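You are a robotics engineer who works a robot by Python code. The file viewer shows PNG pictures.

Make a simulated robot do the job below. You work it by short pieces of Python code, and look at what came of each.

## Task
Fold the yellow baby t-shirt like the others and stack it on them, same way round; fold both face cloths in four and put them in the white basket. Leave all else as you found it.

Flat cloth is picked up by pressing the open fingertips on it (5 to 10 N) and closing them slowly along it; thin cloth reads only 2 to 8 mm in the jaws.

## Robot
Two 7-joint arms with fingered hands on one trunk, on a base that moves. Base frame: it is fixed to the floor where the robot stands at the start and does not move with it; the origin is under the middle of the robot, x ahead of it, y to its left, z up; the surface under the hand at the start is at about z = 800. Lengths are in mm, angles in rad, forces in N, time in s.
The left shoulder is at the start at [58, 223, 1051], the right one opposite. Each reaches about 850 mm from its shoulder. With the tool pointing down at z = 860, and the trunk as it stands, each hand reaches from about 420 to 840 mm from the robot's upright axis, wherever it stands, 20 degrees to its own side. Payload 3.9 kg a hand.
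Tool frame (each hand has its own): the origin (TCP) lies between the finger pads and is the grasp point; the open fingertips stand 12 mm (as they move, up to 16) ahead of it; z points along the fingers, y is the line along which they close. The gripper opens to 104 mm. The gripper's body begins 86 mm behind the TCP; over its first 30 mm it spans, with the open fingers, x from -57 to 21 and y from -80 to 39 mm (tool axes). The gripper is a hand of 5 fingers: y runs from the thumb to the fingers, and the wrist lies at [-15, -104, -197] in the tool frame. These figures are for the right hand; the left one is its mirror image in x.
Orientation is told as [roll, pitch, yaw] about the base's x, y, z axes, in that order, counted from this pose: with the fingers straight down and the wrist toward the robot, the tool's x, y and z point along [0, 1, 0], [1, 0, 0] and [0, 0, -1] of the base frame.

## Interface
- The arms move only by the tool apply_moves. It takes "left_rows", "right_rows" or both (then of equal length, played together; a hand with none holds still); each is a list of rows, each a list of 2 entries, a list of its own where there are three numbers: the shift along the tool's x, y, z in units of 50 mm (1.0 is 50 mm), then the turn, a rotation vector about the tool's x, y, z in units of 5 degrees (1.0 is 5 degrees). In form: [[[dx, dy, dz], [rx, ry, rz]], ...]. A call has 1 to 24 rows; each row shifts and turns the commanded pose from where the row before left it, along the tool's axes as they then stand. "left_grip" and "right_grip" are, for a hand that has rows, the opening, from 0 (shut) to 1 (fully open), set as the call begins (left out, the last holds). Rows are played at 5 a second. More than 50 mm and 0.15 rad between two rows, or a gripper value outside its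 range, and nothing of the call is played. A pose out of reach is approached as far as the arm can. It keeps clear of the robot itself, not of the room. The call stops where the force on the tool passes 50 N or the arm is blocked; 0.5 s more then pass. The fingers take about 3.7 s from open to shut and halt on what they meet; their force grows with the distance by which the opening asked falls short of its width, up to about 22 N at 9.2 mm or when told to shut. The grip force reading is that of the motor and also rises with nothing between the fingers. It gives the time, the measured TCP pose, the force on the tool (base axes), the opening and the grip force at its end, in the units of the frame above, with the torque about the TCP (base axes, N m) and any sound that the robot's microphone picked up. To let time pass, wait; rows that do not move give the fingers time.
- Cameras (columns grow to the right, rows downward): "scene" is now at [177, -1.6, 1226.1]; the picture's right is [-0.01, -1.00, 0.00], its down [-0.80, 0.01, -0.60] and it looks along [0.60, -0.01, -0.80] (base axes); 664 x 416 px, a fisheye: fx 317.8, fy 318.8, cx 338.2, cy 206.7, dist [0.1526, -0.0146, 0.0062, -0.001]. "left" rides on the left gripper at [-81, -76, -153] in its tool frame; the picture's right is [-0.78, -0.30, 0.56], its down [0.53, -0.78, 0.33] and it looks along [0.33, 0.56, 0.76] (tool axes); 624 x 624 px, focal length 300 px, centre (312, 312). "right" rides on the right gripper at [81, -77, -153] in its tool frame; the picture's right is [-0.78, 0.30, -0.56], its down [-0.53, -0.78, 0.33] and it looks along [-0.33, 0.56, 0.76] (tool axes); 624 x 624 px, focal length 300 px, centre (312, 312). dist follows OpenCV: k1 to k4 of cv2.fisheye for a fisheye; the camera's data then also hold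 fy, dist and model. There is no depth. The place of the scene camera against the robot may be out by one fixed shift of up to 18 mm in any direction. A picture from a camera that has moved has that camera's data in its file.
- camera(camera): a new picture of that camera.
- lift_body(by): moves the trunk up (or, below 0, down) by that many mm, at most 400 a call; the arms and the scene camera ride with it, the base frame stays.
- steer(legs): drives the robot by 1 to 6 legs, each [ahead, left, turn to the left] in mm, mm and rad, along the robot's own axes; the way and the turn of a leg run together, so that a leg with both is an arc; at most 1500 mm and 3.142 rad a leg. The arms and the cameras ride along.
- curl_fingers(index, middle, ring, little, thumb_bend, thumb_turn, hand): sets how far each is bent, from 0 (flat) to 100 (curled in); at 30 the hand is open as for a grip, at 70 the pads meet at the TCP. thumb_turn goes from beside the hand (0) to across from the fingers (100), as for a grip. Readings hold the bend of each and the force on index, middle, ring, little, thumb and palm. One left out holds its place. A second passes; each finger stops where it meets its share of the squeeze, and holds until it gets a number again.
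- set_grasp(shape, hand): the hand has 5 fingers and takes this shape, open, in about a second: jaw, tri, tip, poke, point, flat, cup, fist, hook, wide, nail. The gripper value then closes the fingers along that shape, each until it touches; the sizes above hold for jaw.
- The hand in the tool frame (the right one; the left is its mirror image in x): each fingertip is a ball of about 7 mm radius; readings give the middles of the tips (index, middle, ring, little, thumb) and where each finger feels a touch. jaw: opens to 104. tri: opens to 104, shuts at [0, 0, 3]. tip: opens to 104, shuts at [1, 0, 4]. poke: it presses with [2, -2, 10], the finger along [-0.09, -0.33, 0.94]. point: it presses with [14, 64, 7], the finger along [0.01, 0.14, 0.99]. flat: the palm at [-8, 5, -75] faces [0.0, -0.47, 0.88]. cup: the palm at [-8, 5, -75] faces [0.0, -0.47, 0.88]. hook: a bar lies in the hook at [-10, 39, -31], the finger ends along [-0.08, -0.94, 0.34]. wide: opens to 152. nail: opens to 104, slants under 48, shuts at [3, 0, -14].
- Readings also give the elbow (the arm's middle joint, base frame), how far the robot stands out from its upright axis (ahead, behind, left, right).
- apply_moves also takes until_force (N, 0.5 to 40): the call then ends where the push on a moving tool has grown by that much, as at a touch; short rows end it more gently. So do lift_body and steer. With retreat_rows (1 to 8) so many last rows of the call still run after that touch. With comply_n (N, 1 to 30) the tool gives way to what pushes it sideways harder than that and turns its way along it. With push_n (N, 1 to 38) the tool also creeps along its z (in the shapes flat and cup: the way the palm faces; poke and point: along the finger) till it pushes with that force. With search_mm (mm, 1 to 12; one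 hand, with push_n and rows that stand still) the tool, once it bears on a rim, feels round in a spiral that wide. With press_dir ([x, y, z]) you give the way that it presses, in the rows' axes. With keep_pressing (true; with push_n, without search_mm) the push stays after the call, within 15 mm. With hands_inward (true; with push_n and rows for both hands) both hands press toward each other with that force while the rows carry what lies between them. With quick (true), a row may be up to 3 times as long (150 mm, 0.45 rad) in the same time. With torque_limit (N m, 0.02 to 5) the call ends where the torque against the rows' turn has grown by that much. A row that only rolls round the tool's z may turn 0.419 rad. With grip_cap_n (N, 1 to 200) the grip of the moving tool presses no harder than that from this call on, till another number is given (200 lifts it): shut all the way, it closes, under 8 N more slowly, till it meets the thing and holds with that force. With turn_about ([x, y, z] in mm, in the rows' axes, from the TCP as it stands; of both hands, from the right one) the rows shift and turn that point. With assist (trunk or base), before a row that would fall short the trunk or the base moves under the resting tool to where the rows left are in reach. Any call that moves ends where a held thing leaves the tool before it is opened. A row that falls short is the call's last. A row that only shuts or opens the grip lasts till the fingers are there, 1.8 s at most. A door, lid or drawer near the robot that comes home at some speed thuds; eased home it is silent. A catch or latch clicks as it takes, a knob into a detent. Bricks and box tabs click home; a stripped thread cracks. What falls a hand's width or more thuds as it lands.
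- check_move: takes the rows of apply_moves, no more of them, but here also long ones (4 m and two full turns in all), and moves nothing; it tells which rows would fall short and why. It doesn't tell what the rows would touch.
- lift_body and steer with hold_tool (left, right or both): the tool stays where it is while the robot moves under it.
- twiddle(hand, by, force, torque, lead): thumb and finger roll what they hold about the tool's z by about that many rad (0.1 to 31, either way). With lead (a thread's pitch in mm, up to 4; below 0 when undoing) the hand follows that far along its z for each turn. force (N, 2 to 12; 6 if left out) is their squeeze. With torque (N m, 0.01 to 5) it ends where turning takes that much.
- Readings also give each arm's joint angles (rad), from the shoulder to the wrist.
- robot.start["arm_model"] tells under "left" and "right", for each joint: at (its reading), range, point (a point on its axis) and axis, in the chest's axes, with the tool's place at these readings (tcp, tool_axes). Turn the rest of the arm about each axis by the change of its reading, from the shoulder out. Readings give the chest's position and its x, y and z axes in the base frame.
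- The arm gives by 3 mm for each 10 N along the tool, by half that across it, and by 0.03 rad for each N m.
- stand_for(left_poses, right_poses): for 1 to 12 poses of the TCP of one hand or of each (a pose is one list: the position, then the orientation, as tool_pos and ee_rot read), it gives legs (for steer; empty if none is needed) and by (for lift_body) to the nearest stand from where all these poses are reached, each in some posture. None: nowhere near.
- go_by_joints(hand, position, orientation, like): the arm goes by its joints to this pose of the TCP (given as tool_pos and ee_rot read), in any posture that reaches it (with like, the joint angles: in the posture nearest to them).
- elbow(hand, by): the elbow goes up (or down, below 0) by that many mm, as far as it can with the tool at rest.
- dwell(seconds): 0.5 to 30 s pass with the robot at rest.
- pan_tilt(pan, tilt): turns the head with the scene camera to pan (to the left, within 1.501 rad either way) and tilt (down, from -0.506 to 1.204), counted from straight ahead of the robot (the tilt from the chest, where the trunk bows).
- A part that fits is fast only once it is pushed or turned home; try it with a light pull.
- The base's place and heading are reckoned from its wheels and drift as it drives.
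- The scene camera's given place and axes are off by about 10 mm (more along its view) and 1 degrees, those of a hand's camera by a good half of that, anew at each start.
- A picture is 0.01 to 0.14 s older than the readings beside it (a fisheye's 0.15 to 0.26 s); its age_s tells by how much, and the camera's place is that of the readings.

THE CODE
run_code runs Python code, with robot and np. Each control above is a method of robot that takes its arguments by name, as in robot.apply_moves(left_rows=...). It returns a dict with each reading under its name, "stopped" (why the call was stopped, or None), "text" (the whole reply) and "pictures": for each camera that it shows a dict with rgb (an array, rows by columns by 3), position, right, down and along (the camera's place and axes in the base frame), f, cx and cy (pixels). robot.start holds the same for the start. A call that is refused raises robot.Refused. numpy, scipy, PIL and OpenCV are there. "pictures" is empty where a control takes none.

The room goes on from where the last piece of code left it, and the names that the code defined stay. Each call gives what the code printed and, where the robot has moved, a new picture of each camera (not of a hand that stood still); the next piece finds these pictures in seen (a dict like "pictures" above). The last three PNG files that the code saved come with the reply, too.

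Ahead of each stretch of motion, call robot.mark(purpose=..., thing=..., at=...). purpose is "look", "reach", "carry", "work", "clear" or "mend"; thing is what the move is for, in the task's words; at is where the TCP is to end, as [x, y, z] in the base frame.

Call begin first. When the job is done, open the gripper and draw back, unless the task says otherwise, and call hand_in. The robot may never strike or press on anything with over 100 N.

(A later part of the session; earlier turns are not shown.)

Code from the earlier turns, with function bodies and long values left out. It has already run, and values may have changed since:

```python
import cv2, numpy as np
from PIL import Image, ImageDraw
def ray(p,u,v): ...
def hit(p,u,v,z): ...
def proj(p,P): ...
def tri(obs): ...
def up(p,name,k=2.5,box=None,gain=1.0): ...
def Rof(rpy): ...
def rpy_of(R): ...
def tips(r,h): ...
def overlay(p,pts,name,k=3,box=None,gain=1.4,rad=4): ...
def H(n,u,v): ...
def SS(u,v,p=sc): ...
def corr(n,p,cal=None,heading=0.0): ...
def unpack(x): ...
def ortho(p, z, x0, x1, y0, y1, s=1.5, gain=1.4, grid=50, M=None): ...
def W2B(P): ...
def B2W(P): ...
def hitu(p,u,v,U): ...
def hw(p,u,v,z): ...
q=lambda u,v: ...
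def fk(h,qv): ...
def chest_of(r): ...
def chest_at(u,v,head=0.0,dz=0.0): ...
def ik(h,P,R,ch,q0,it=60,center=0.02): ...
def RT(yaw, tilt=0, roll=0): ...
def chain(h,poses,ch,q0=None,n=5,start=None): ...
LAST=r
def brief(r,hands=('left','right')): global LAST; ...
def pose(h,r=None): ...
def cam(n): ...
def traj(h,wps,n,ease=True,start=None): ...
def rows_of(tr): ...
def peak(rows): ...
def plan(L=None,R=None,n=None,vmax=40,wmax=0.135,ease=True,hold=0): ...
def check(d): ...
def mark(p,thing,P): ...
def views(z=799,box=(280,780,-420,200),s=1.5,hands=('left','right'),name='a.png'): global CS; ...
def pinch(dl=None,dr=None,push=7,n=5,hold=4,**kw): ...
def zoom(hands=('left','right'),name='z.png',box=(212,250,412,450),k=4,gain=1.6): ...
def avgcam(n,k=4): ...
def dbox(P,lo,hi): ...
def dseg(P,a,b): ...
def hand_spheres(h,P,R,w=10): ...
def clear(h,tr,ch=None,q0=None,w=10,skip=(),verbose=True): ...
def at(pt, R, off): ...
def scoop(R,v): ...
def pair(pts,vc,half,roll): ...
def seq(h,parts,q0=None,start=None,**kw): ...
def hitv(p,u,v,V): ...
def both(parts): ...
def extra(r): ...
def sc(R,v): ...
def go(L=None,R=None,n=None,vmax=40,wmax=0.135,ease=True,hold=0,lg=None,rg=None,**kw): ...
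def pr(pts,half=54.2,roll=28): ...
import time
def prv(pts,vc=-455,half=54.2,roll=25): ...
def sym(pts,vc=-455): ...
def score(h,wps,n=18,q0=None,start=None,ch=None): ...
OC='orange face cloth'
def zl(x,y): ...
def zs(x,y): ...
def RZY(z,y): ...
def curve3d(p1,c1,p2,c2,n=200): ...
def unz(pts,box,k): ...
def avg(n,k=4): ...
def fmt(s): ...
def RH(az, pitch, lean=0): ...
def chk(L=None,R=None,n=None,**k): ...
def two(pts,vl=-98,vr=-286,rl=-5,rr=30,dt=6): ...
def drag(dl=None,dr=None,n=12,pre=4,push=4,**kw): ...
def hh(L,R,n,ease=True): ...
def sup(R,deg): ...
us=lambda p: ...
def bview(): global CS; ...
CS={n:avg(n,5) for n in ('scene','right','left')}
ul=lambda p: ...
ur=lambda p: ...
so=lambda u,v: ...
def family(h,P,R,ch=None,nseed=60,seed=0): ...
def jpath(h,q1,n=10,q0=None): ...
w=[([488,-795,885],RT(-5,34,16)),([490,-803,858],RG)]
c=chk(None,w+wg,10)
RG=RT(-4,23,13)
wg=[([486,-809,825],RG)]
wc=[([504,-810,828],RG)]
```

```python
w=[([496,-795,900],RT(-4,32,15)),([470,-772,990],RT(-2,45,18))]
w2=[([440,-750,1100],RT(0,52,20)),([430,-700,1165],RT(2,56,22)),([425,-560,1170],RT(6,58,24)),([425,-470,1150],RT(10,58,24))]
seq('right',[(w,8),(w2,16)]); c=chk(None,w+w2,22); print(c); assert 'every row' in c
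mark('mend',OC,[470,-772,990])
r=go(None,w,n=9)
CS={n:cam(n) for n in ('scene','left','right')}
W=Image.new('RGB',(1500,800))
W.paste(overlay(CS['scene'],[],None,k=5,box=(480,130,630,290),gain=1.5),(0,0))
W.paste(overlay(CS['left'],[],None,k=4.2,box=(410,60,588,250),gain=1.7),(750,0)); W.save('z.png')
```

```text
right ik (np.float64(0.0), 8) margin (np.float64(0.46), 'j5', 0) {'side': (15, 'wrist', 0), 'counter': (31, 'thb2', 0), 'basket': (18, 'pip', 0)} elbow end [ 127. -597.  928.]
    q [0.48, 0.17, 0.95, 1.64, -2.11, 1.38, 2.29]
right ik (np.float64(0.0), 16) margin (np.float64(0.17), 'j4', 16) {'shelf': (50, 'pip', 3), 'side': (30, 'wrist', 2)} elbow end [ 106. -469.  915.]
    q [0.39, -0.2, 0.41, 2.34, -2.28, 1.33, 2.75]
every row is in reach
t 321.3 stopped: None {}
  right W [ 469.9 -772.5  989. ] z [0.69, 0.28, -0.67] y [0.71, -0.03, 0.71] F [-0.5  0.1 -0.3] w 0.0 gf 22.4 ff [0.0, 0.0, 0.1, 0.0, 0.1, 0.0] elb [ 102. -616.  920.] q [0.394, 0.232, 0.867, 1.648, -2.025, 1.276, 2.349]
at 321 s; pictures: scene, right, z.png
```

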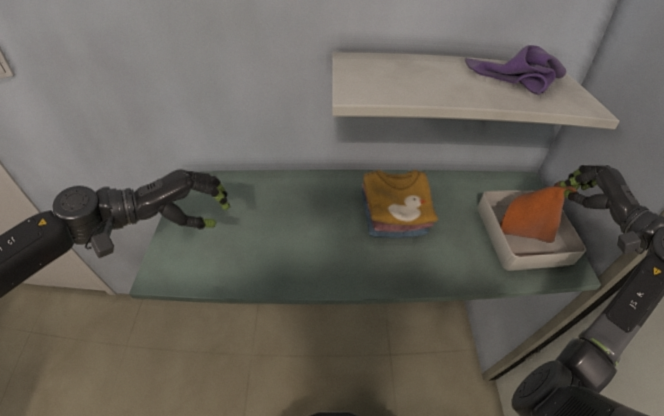

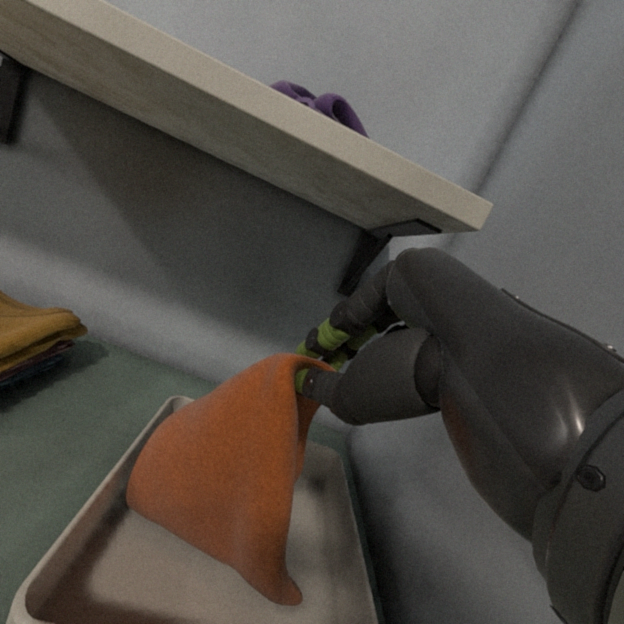

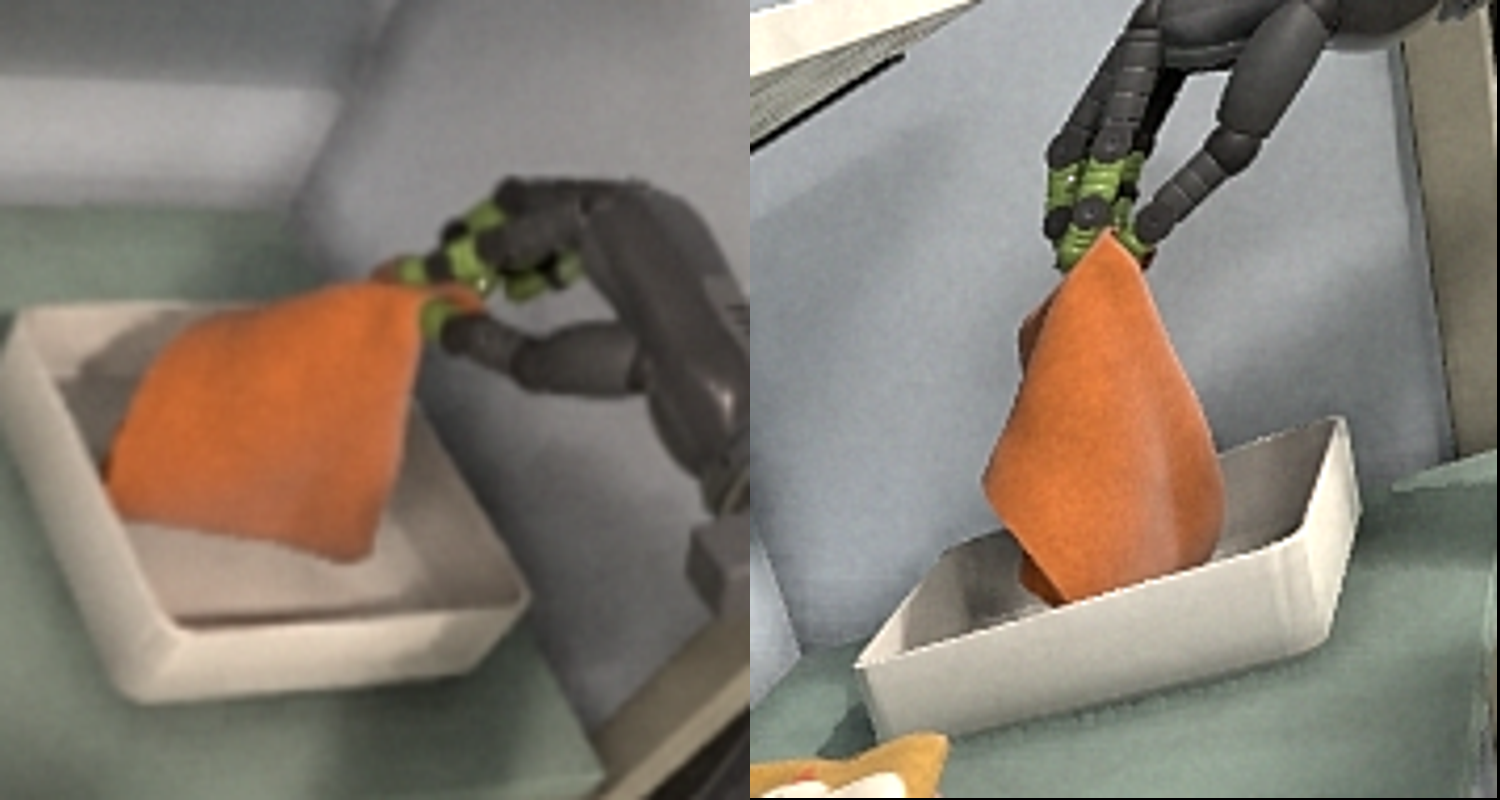

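```python
w2=[([445,-765,1090],RT(0,52,20)),([435,-735,1165],RT(2,56,22)),([430,-590,1175],RT(8,58,24)),([435,-420,1140],RT(18,56,24))]
seq('right',[(w2,18)]); c=chk(None,w2,18); print(c); assert 'every row' in c
mark('mend',OC,[435,-420,1140])
r=go(None,w2,n=18,hold=2)
time.sleep(2)
CS={n:cam(n) for n in ('scene','left','right')}
overlay(CS['left'],[],'z.png',k=2.5,box=(280,0,624,400),gain=1.6)
```

```text
right ik (np.float64(0.0), 18) margin (np.float64(0.21), 'j7', 12) {'shelf': (49, 'pip', 3), 'side': (26, 'wrist', 5)} elbow end [ 110. -471.  915.]
    q [0.39, -0.18, 0.29, 2.25, -2.26, 1.31, 2.76]
every row is in reach
t 327.2 stopped: None {}
  right W [ 435.  -421.9 1140.2] z [0.6, 0.62, -0.51] y [0.53, 0.17, 0.83] F [-0.5 -0.1 -0.1] w 0.0 gf 21.4 ff [0.0, 0.0, 0.1, 0.0, 0.0, 0.1] elb [  98. -531.  905.] q [0.346, 0.007, 0.183, 2.257, -2.204, 1.148, 2.89]
at 329 s; pictures: scene, right, z.png
```

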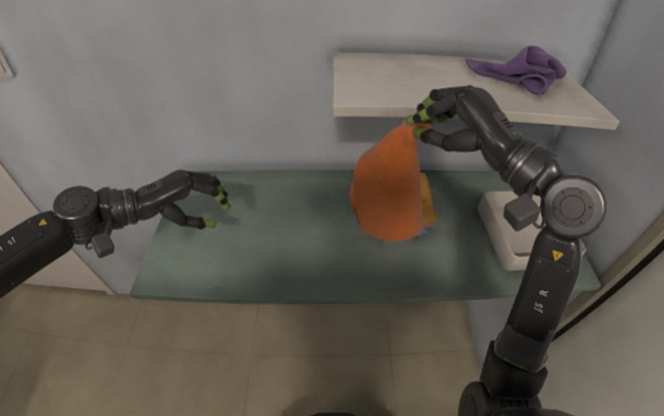

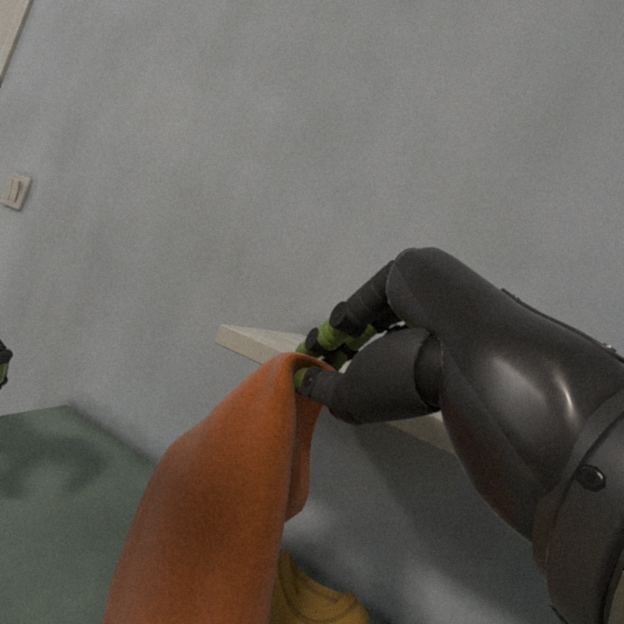

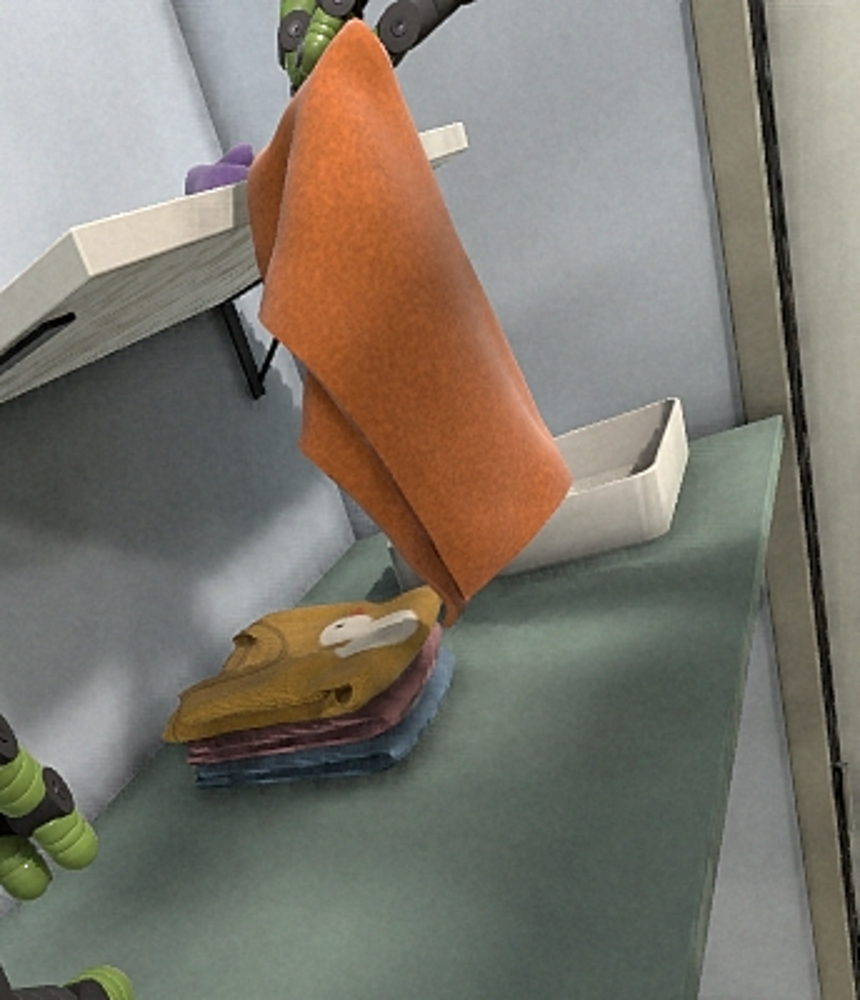

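```python
CS={n:avg(n,3) for n in ('scene','left','right')}
S,L_,R_=CS['scene'],CS['left'],CS['right']
W=Image.new('RGB',(1500,1000))
W.paste(overlay(S,[],None,k=7,box=(335,110,440,250),gain=1.5),(0,0))
W.paste(overlay(L_,[],None,k=3.7,box=(350,0,550,270),gain=1.6),(750,0)); W.save('z.png')
ul=lambda p: unz([p],(280,0),2.5)[0]
for nm,p in [('A',(260,317)),('B',(466,600)),('D',(303,452)),('C',(450,625)),('tube',(570,485))]:
    o=B2W(L_['position']); d=B2W(ray(L_,*ul(p))*1000)/1000
    print(nm,[((o+d*t).round().tolist(),np.round(proj(S,W2B(o+d*t))).tolist(),np.round(proj(R_,W2B(o+d*t))).tolist()) for t in (380,420,460,500,540)])
```

```text
A [([464.0, -343.0, 1067.0], [359.0, 153.0], [203.0, 412.0]), ([483.0, -378.0, 1068.0], [379.0, 146.0], [252.0, 425.0]), ([501.0, -414.0, 1069.0], [399.0, 139.0], [298.0, 438.0]), ([520.0, -449.0, 1071.0], [417.0, 132.0], [342.0, 450.0]), ([538.0, -485.0, 1072.0], [434.0, 127.0], [385.0, 461.0])]
B [([417.0, -340.0, 924.0], [354.0, 232.0], [74.0, 631.0]), ([430.0, -375.0, 911.0], [372.0, 230.0], [123.0, 668.0]), ([444.0, -410.0, 897.0], [388.0, 229.0], [170.0, 705.0]), ([457.0, -445.0, 883.0], [404.0, 228.0], [217.0, 741.0]), ([470.0, -480.0, 870.0], [418.0, 227.0], [263.0, 776.0])]
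D [([465.0, -340.0, 1009.0], [355.0, 179.0], [175.0, 478.0]), ([483.0, -375.0, 1005.0], [374.0, 174.0], [221.0, 496.0]), ([502.0, -410.0, 1000.0], [392.0, 170.0], [265.0, 513.0]), ([520.0, -446.0, 995.0], [408.0, 165.0], [307.0, 529.0]), ([539.0, -481.0, 990.0], [424.0, 161.0], [347.0, 545.0])]
C [([424.0, -334.0, 917.0], [350.0, 231.0], [76.0, 626.0]), ([438.0, -368.0, 902.0], [368.0, 230.0], [122.0, 661.0]), ([452.0, -403.0, 888.0], [384.0, 229.0], [167.0, 696.0]), ([466.0, -437.0, 873.0], [399.0, 228.0], [211.0, 729.0]), ([481.0, -472.0, 859.0], [413.0, 227.0], [254.0, 762.0])]
tube [([376.0, -362.0, 954.0], [369.0, 240.0], [37.0, 680.0]), ([385.0, -400.0, 944.0], [390.0, 239.0], [98.0, 737.0]), ([394.0, -437.0, 934.0], [409.0, 238.0], [162.0, 797.0]), ([403.0, -475.0, 923.0], [428.0, 237.0], [228.0, 859.0]), ([412.0, -513.0, 913.0], [445.0, 237.0], [298.0, 924.0])]
at 331 s; pictures: z.png
```

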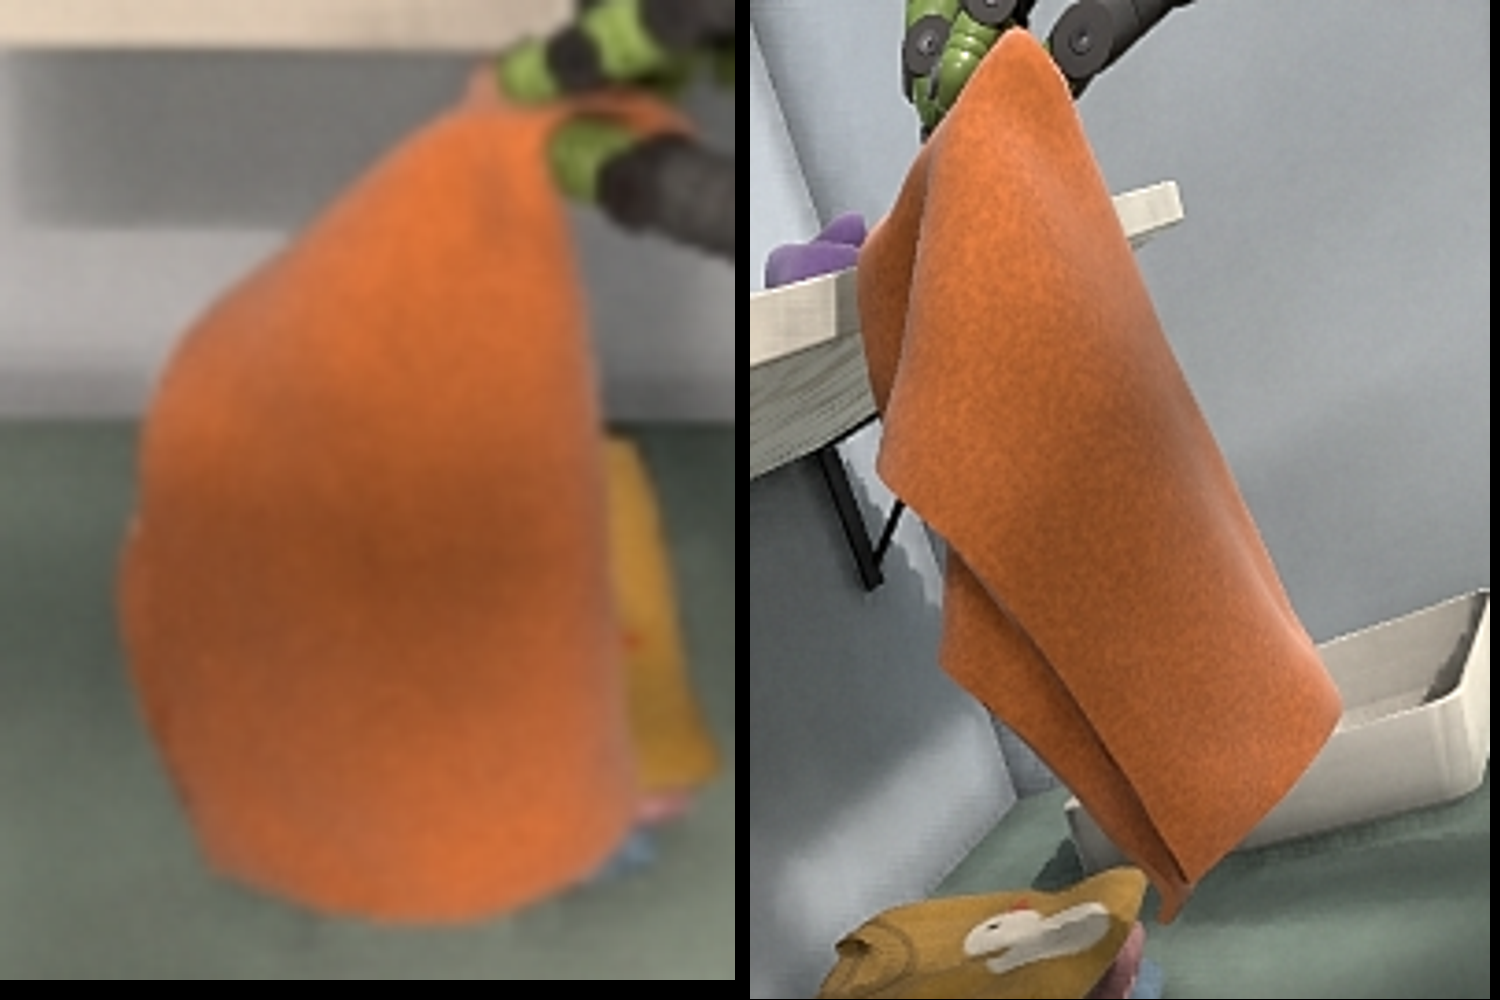

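```python
def LH(az,pitch,lean=0):
    a,p,l=np.radians([az,pitch,lean]); z=np.array([np.cos(a)*np.cos(p),np.sin(a)*np.cos(p),-np.sin(p)]); y=np.array([-np.sin(a),np.cos(a),0]); x=np.cross(y,z)
    return RZY(z,y*np.cos(l)-x*np.sin(l))
wr=[([428,-365,1125],RT(34,56,24))]
wl=[([440,-180,1045],LH(-85,15,15))]
both([(wl,wr,12)]); print(hh(wl,wr,12)); print(fmt(score('left',wl)),fmt(score('right',wr))); print(chk(wl,wr,12))
```

```text
left ik (np.float64(0.0), 12) margin (np.float64(0.44), 'j7', 12) {} elbow end [  93.  203. 1089.]
right ik (np.float64(0.0), 12) margin (np.float64(0.15), 'j7', 0) {} elbow end [ 115. -494.  915.]
(142, 'tcp', 'tcp', 12)
([1.8, 0.04, 0.44, 0.0], [0.74, 1.08, -1.02, 1.92, -0.21, 0.12, 2.56]) ([1.1, 0.05, 0.15, 0.0], [0.4, -0.1, 0.18, 2.1, -2.01, 1.3, 2.69])
every row is in reach
at 331 s; pictures: scene
```

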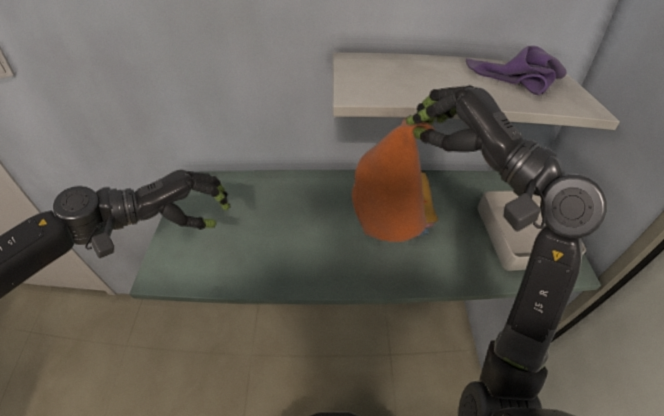

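```python
mark('mend',OC,[440,-180,1045])
r=go(wl,wr,n=12,hold=2,lg=40)
time.sleep(3)
CS={n:avg(n,2) for n in ('scene','left','right')}
S,L_,R_=CS['scene'],CS['left'],CS['right']
W=Image.new('RGB',(1500,1000))
W.paste(overlay(S,[],None,k=7,box=(300,120,405,260),gain=1.5),(0,0))
W.paste(overlay(L_,[],None,k=2.4,box=(280,200,592,616),gain=1.6),(750,0)); W.save('z.png')
```

```text
t 334.9 stopped: None {}
  left W [ 438.7 -179.9 1045.3] z [0.08, -0.96, -0.26] y [0.97, 0.02, 0.25] F [ 0.4 -0.5 -0.8] w 38.1 gf 0.1 ff [0.0, 0.0, 0.0, 0.0, 0.0, 0.0] elb [  92.  203. 1090.] q [0.73, 1.091, -1.009, 1.93, -0.192, 0.117, 2.545]
  right W [ 428.  -365.  1125.2] z [0.4, 0.76, -0.51] y [0.47, 0.31, 0.83] F [-0.4 -0.   0. ] w 0.0 gf 22.5 ff [0.0, 0.0, 0.0, 0.0, 0.0, 0.0] elb [ 107. -590.  916.] q [0.38, 0.199, -0.023, 2.11, -1.918, 0.998, 2.85]
at 335 s; pictures: scene, right, left, z.png
```

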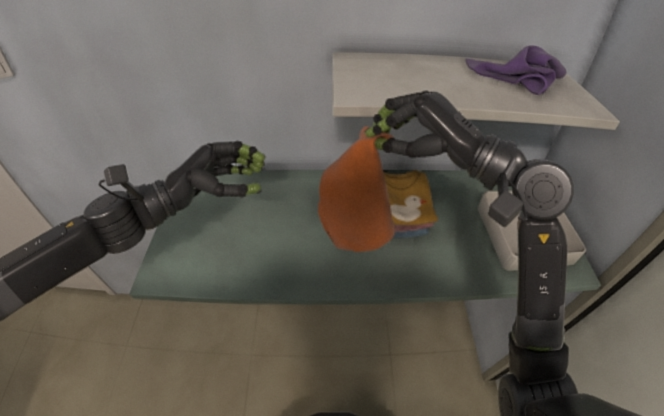

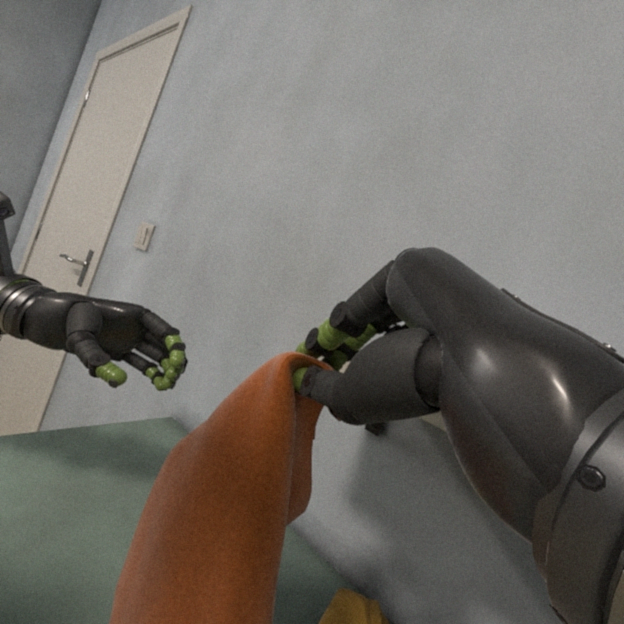

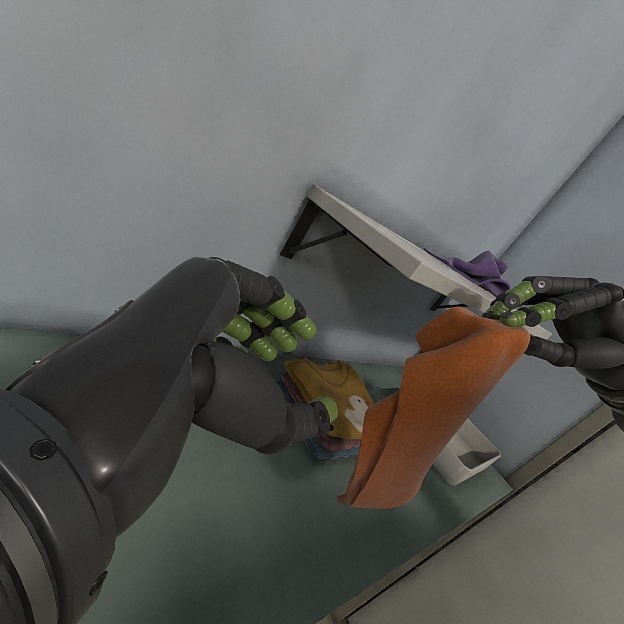

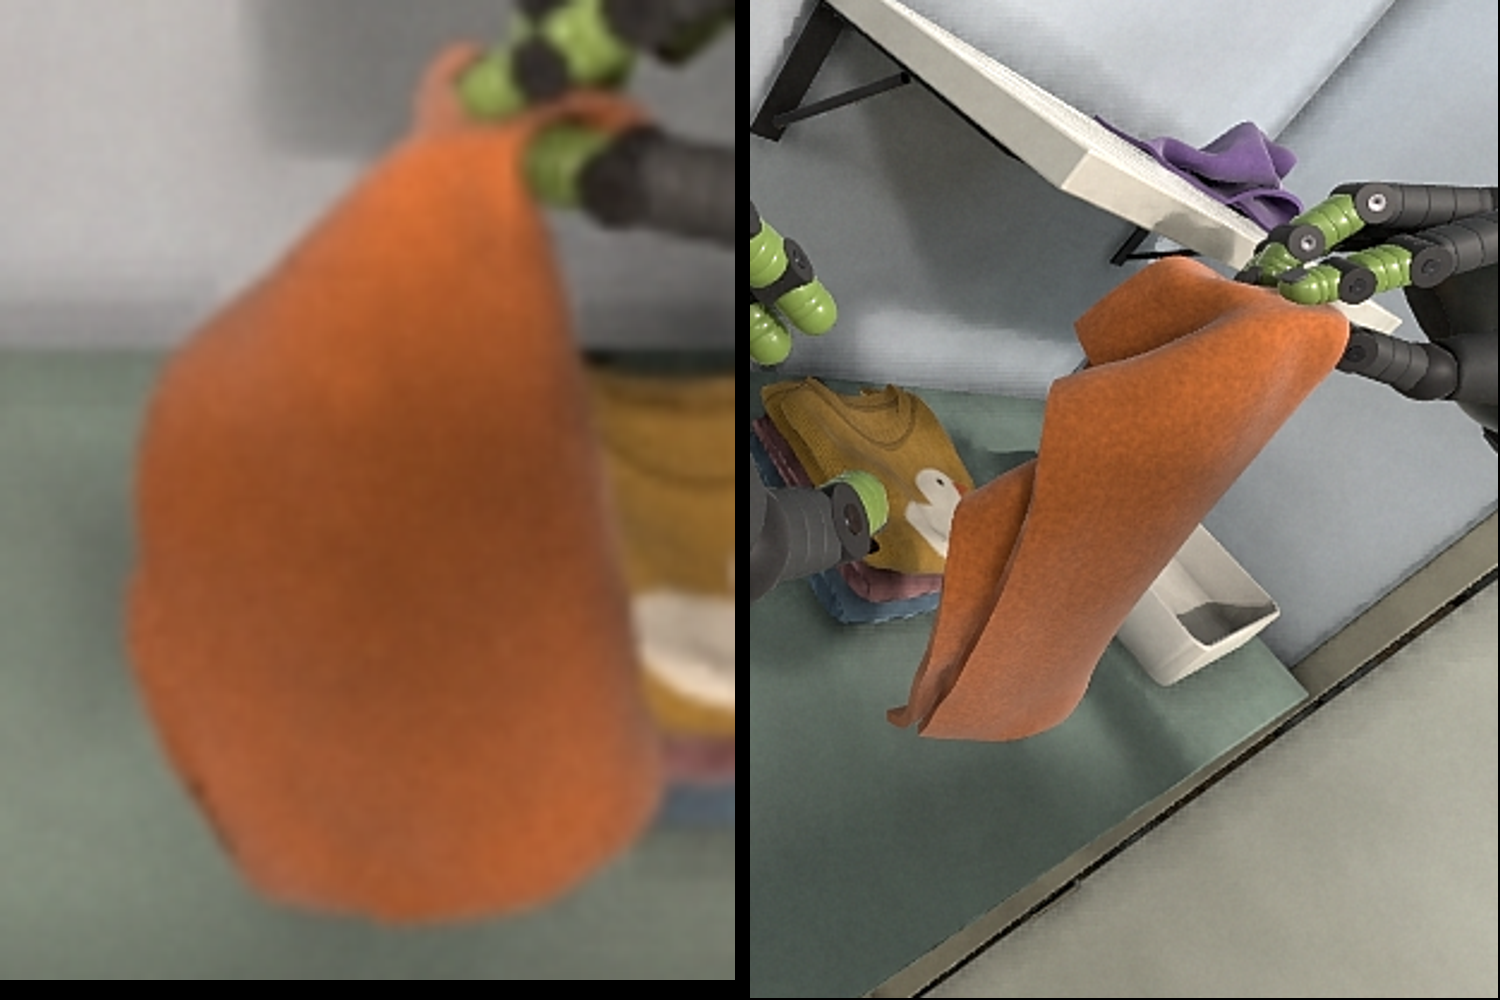

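```python
ul=lambda p: unz([(p[0]-750,p[1])],(280,200),2.4)[0]
P0=pose('right')[0]
for nm,p in [('lobe corner',(1076,325)),('lobe top',(1180,258)),('lobe low',(1090,365)),('pleat',(1055,380)),('pleat2',(960,497)),('B',(918,735)),('C',(888,715))]:
    o=B2W(L_['position']); d=B2W(ray(L_,*ul(p))*1000)/1000
    print(nm); 
    for t in (260,290,320,350,380,410,440): X=o+d*t; print('    ',X.round().tolist(),round(np.linalg.norm(X-P0)),np.round(proj(S,W2B(X))).tolist(),np.round(proj(R_,W2B(X))).tolist())
overlay(L_,[],'z.png',k=6,box=(355,285,555,445),gain=1.7)
```

```text
lobe corner
     [450.0, -278.0, 1081.0] 100 [317.0, 151.0] [228.0, 376.0]
     [463.0, -304.0, 1074.0] 87 [334.0, 149.0] [257.0, 397.0]
     [477.0, -329.0, 1067.0] 84 [350.0, 148.0] [287.0, 418.0]
     [491.0, -355.0, 1060.0] 91 [364.0, 147.0] [317.0, 440.0]
     [504.0, -381.0, 1053.0] 106 [378.0, 145.0] [348.0, 463.0]
     [518.0, -407.0, 1045.0] 127 [392.0, 144.0] [380.0, 487.0]
     [531.0, -432.0, 1038.0] 151 [404.0, 143.0] [413.0, 511.0]
lobe top
     [443.0, -288.0, 1118.0] 78 [323.0, 133.0] [245.0, 338.0]
     [455.0, -315.0, 1115.0] 58 [342.0, 130.0] [278.0, 355.0]
     [468.0, -342.0, 1113.0] 48 [359.0, 127.0] [312.0, 373.0]
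     [481.0, -369.0, 1110.0] 55 [376.0, 125.0] [348.0, 391.0]
     [494.0, -396.0, 1107.0] 75 [392.0, 122.0] [385.0, 410.0]
     [506.0, -423.0, 1104.0] 100 [407.0, 120.0] [423.0, 430.0]
     [519.0, -450.0, 1101.0] 127 [421.0, 118.0] [464.0, 451.0]
lobe low
     [438.0, -281.0, 1074.0] 99 [319.0, 159.0] [217.0, 386.0]
     [451.0, -307.0, 1066.0] 86 [336.0, 158.0] [246.0, 410.0]
     [463.0, -334.0, 1058.0] 82 [352.0, 158.0] [276.0, 434.0]
     [475.0, -360.0, 1050.0] 89 [367.0, 157.0] [307.0, 459.0]
     [487.0, -386.0, 1042.0] 104 [382.0, 156.0] [339.0, 486.0]
     [500.0, -412.0, 1034.0] 125 [395.0, 156.0] [372.0, 514.0]
     [512.0, -438.0, 1026.0] 149 [408.0, 155.0] [407.0, 542.0]
pleat
     [442.0, -276.0, 1063.0] 109 [316.0, 164.0] [212.0, 396.0]
     [454.0, -302.0, 1054.0] 99 [333.0, 163.0] [239.0, 420.0]
     [467.0, -327.0, 1045.0] 97 [348.0, 162.0] [267.0, 445.0]
     [480.0, -353.0, 1035.0] 104 [363.0, 162.0] [296.0, 470.0]
     [492.0, -378.0, 1026.0] 119 [376.0, 162.0] [326.0, 497.0]
     [505.0, -404.0, 1017.0] 139 [389.0, 161.0] [357.0, 525.0]
     [518.0, -429.0, 1007.0] 161 [401.0, 161.0] [389.0, 553.0]
pleat2
     [431.0, -258.0, 1016.0] 153 [306.0, 190.0] [170.0, 439.0]
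     [443.0, -282.0, 1002.0] 150 [321.0, 191.0] [192.0, 469.0]
     [454.0, -305.0, 987.0] 153 [335.0, 193.0] [214.0, 500.0]
     [466.0, -329.0, 972.0] 162 [348.0, 194.0] [236.0, 531.0]
     [477.0, -352.0, 957.0] 175 [360.0, 195.0] [260.0, 564.0]
     [489.0, -376.0, 943.0] 193 [371.0, 197.0] [284.0, 597.0]
     [500.0, -399.0, 928.0] 213 [382.0, 198.0] [309.0, 632.0]
B
     [383.0, -239.0, 968.0] 206 [295.0, 231.0] [74.0, 498.0]
     [389.0, -261.0, 948.0] 210 [309.0, 236.0] [84.0, 541.0]
     [395.0, -282.0, 927.0] 217 [322.0, 240.0] [95.0, 587.0]
     [400.0, -303.0, 907.0] 228 [334.0, 245.0] [106.0, 636.0]
     [406.0, -325.0, 887.0] 243 [345.0, 248.0] [118.0, 689.0]
     [412.0, -346.0, 867.0] 260 [356.0, 252.0] [132.0, 746.0]
     [418.0, -367.0, 846.0] 279 [366.0, 255.0] [146.0, 807.0]
C
     [391.0, -234.0, 965.0] 210 [293.0, 228.0] [84.0, 493.0]
     [398.0, -255.0, 945.0] 213 [306.0, 233.0] [95.0, 534.0]
     [405.0, -276.0, 924.0] 221 [319.0, 237.0] [106.0, 576.0]
     [412.0, -296.0, 904.0] 232 [330.0, 241.0] [118.0, 621.0]
     [419.0, -317.0, 883.0] 247 [341.0, 244.0] [131.0, 668.0]
     [425.0, -338.0, 863.0] 264 [351.0, 248.0] [145.0, 718.0]
     [432.0, -359.0, 842.0] 283 [361.0, 251.0] [159.0, 771.0]
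at 335 s; pictures: z.png
```

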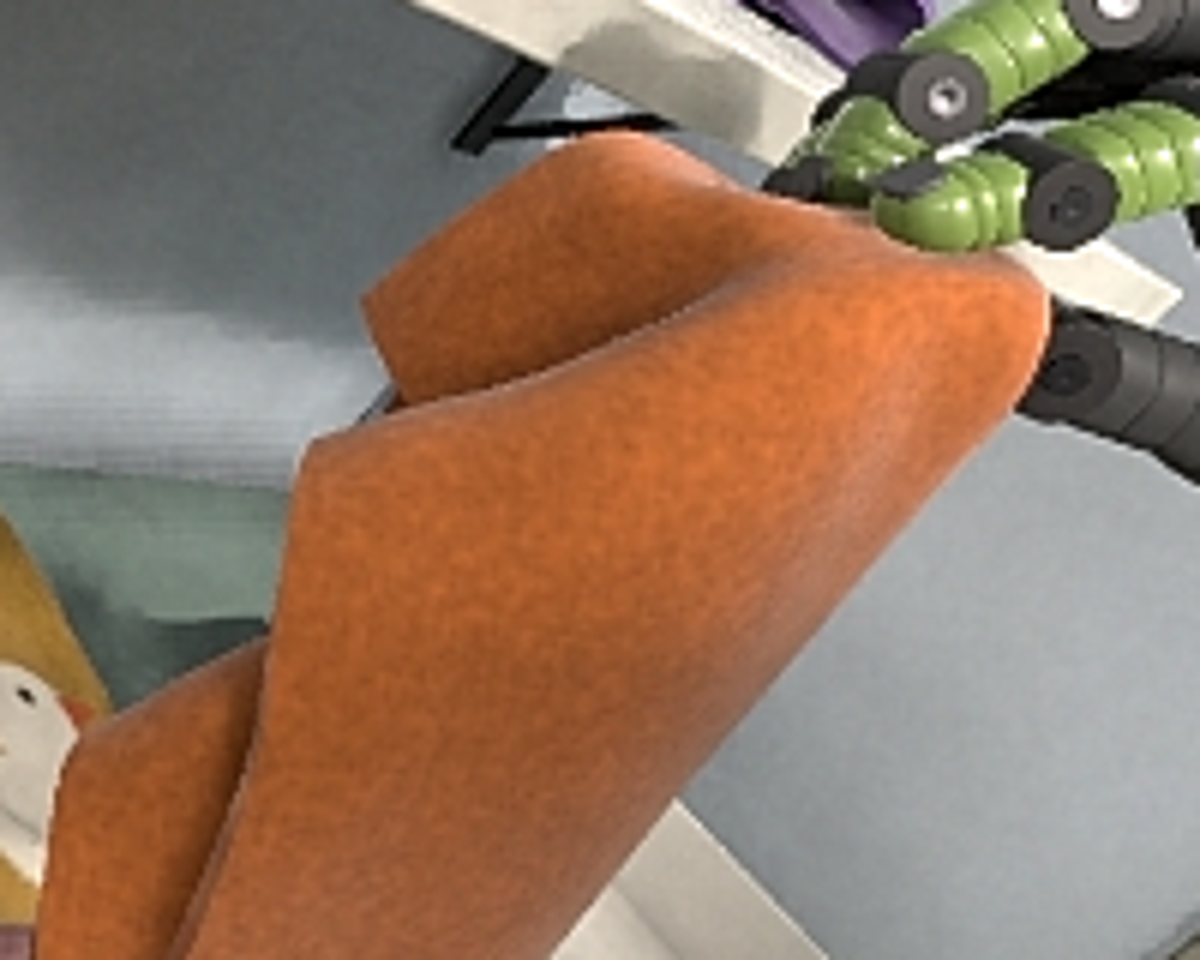

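```python
CS={n:avg(n,4) for n in ('scene','left','right')}
S,L_,R_=CS['scene'],CS['left'],CS['right']
W=Image.new('RGB',(1500,800))
W.paste(overlay(S,[],None,k=9,box=(312,180,395,260),gain=1.7),(0,0))
W.paste(overlay(L_,[],None,k=6.5,box=(320,400,435,523),gain=1.8),(750,0)); W.save('z.png')
```

```text
at 335 s; pictures: z.png
```

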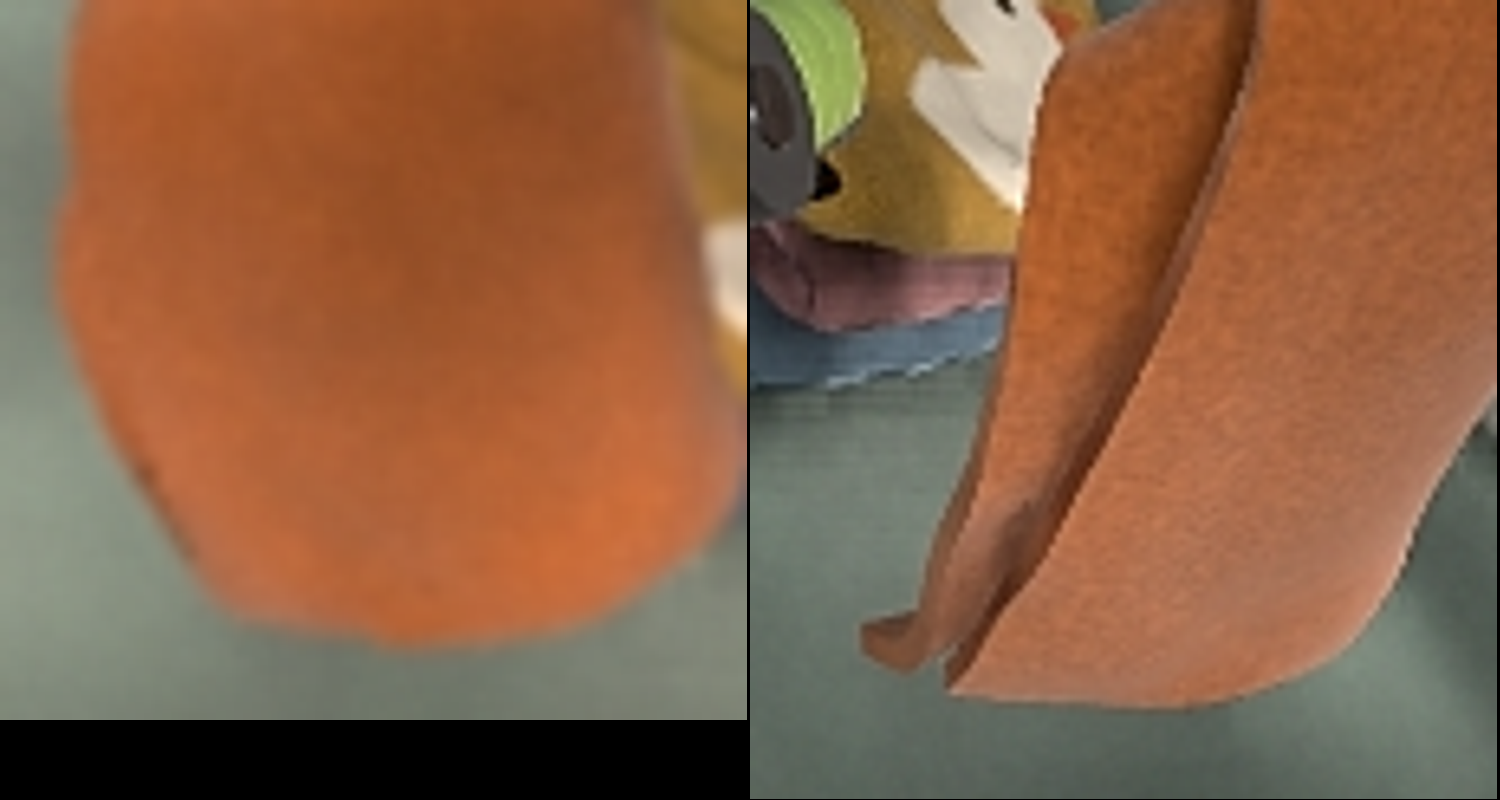

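```python
us=lambda pts: unz(pts,(312,180),9)
ul=lambda pts: unz([(x-750,y) for x,y in pts],(320,400),6.5)
X,e=tri([(S,*us([(228,614)])[0]),(L_,*ul([(950,690)])[0])]); print('B',B2W(X).round(),e)
X,e=tri([(S,*us([(385,640)])[0]),(L_,*ul([(950,690)])[0])]); print('B alt',B2W(X).round(),e)
print('long edge'); curve3d(L_,ul([(1000,620),(1060,530),(1130,400),(1200,230)]),S,us([(228,614),(195,555),(150,470),(110,390),(80,280),(72,150),(78,0)]))
print('far long edge'); curve3d(L_,ul([(862,640),(925,590),(975,450),(1015,280),(1050,80)]),S,us([(228,614),(185,555),(140,490),(95,410),(62,310),(58,240),(66,190)]))
print('bottom edge'); curve3d(L_,ul([(1040,702),(1150,710),(1260,695),(1340,655),(1395,585)]),S,us([(228,614),(300,630),(400,648),(500,640),(600,612),(690,560),(745,480)]))
```

```text
B [ 400. -309.  901.] [1.9811309309077858, 1.9811309309078247]
B alt [ 411. -343.  872.] [0.6448077781370378, 0.6448077781368622]
long edge
[358. 495.] [(0.16, [401.0, -299.0, 928.0], np.float64(0.1))]
[367. 481.] [(0.29, [401.0, -291.0, 952.0], np.float64(0.0))]
[378. 461.] [(0.47, [405.0, -284.0, 979.0], np.float64(0.1))]
[389. 435.] [(0.66, [412.0, -281.0, 1004.0], np.float64(0.1))]
far long edge
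[337. 498.] [(0.14, [413.0, -301.0, 899.0], np.float64(0.0))]
[346. 490.] [(0.28, [409.0, -293.0, 922.0], np.float64(0.0))]
[354. 469.] [(0.56, [413.0, -281.0, 953.0], np.float64(0.1))]
[360. 443.] [(0.83, [423.0, -276.0, 978.0], np.float64(0.0))]
[366. 412.] []
bottom edge
[364. 508.] [(0.32, [401.0, -347.0, 884.0], np.float64(0.1))]
[381. 509.] [(0.36, [390.0, -351.0, 900.0], np.float64(0.0))]
[398. 506.] [(0.48, [384.0, -364.0, 912.0], np.float64(0.0))]
[410. 500.] [(0.61, [383.0, -378.0, 920.0], np.float64(0.0))]
[419. 490.] [(0.77, [388.0, -394.0, 926.0], np.float64(0.0))]
at 335 s; pictures: none, as the robot has not moved
```

```python
wr=[([432,-345,1205],RT(36,58,24))]
wl=[([412,-215,962],LH(-88,-16,12))]
both([(wl,wr,10)]); print(hh(wl,wr,10)); print(fmt(score('left',wl)),fmt(score('right',wr))); c=chk(wl,wr,10); print(c)
```

```text
left ik (np.float64(0.0), 10) margin (np.float64(0.46), 'j7', 0) {'counter': (21, 'wrist', 10)} elbow end [ 39.  88. 934.]
right ik (np.float64(0.0), 10) margin (np.float64(0.15), 'j7', 7) {} elbow end [ 173. -476.  953.]
(142, 'tcp', 'tcp', 0)
([2.8, 0.06, 0.46, 0.0], [0.19, 0.57, -0.58, 1.57, -0.06, 0.62, 2.26]) ([1.5, 0.03, 0.16, 0.0], [0.62, -0.18, 0.17, 2.09, -2.11, 1.4, 2.84])
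every row is in reach
at 335 s; pictures: scene
```

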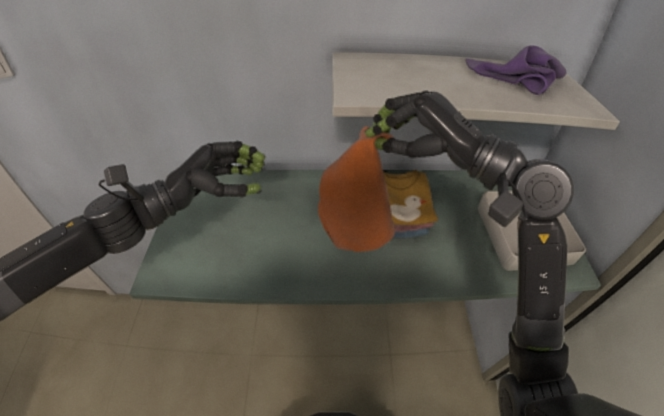

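```python
wr=[([426,-345,1205],RT(36,58,24))]
wl=[([408,-222,968],LH(-88,-16,12))]
mark('mend',OC,[408,-222,968])
r=go(wl,wr,n=10,hold=2,lg=46)
time.sleep(3)
CS={n:avg(n,3) for n in ('scene','left','right')}
S,L_,R_=CS['scene'],CS['left'],CS['right']
W=Image.new('RGB',(1500,900))
W.paste(overlay(S,[],None,k=7.5,box=(290,130,390,250),gain=1.7),(0,0))
W.paste(overlay(L_,[],None,k=3,box=(280,230,530,530),gain=1.7),(750,0)); W.save('z.png')
```

```text
t 338.1 stopped: None {}
  left W [ 408.1 -222.3  967.8] z [0.04, -0.96, 0.27] y [0.98, 0.1, 0.2] F [ 0.6 -0.2 -0.7] w 44.2 gf 0.1 ff [0.1, 0.0, 0.0, 0.0, 0.0, 0.1] elb [ 34.  86. 932.] q [0.169, 0.562, -0.56, 1.614, -0.087, 0.581, 2.264]
  right W [ 425.4 -344.4 1204.5] z [0.39, 0.78, -0.49] y [0.43, 0.31, 0.85] F [-0.5 -0.3 -0.4] w 0.0 gf 22.2 ff [0.0, 0.1, 0.0, 0.0, 0.1, 0.0] elb [ 167. -565.  946.] q [0.59, 0.119, -0.028, 2.129, -2.019, 1.131, 3.018]
at 338 s; pictures: scene, right, left, z.png
```

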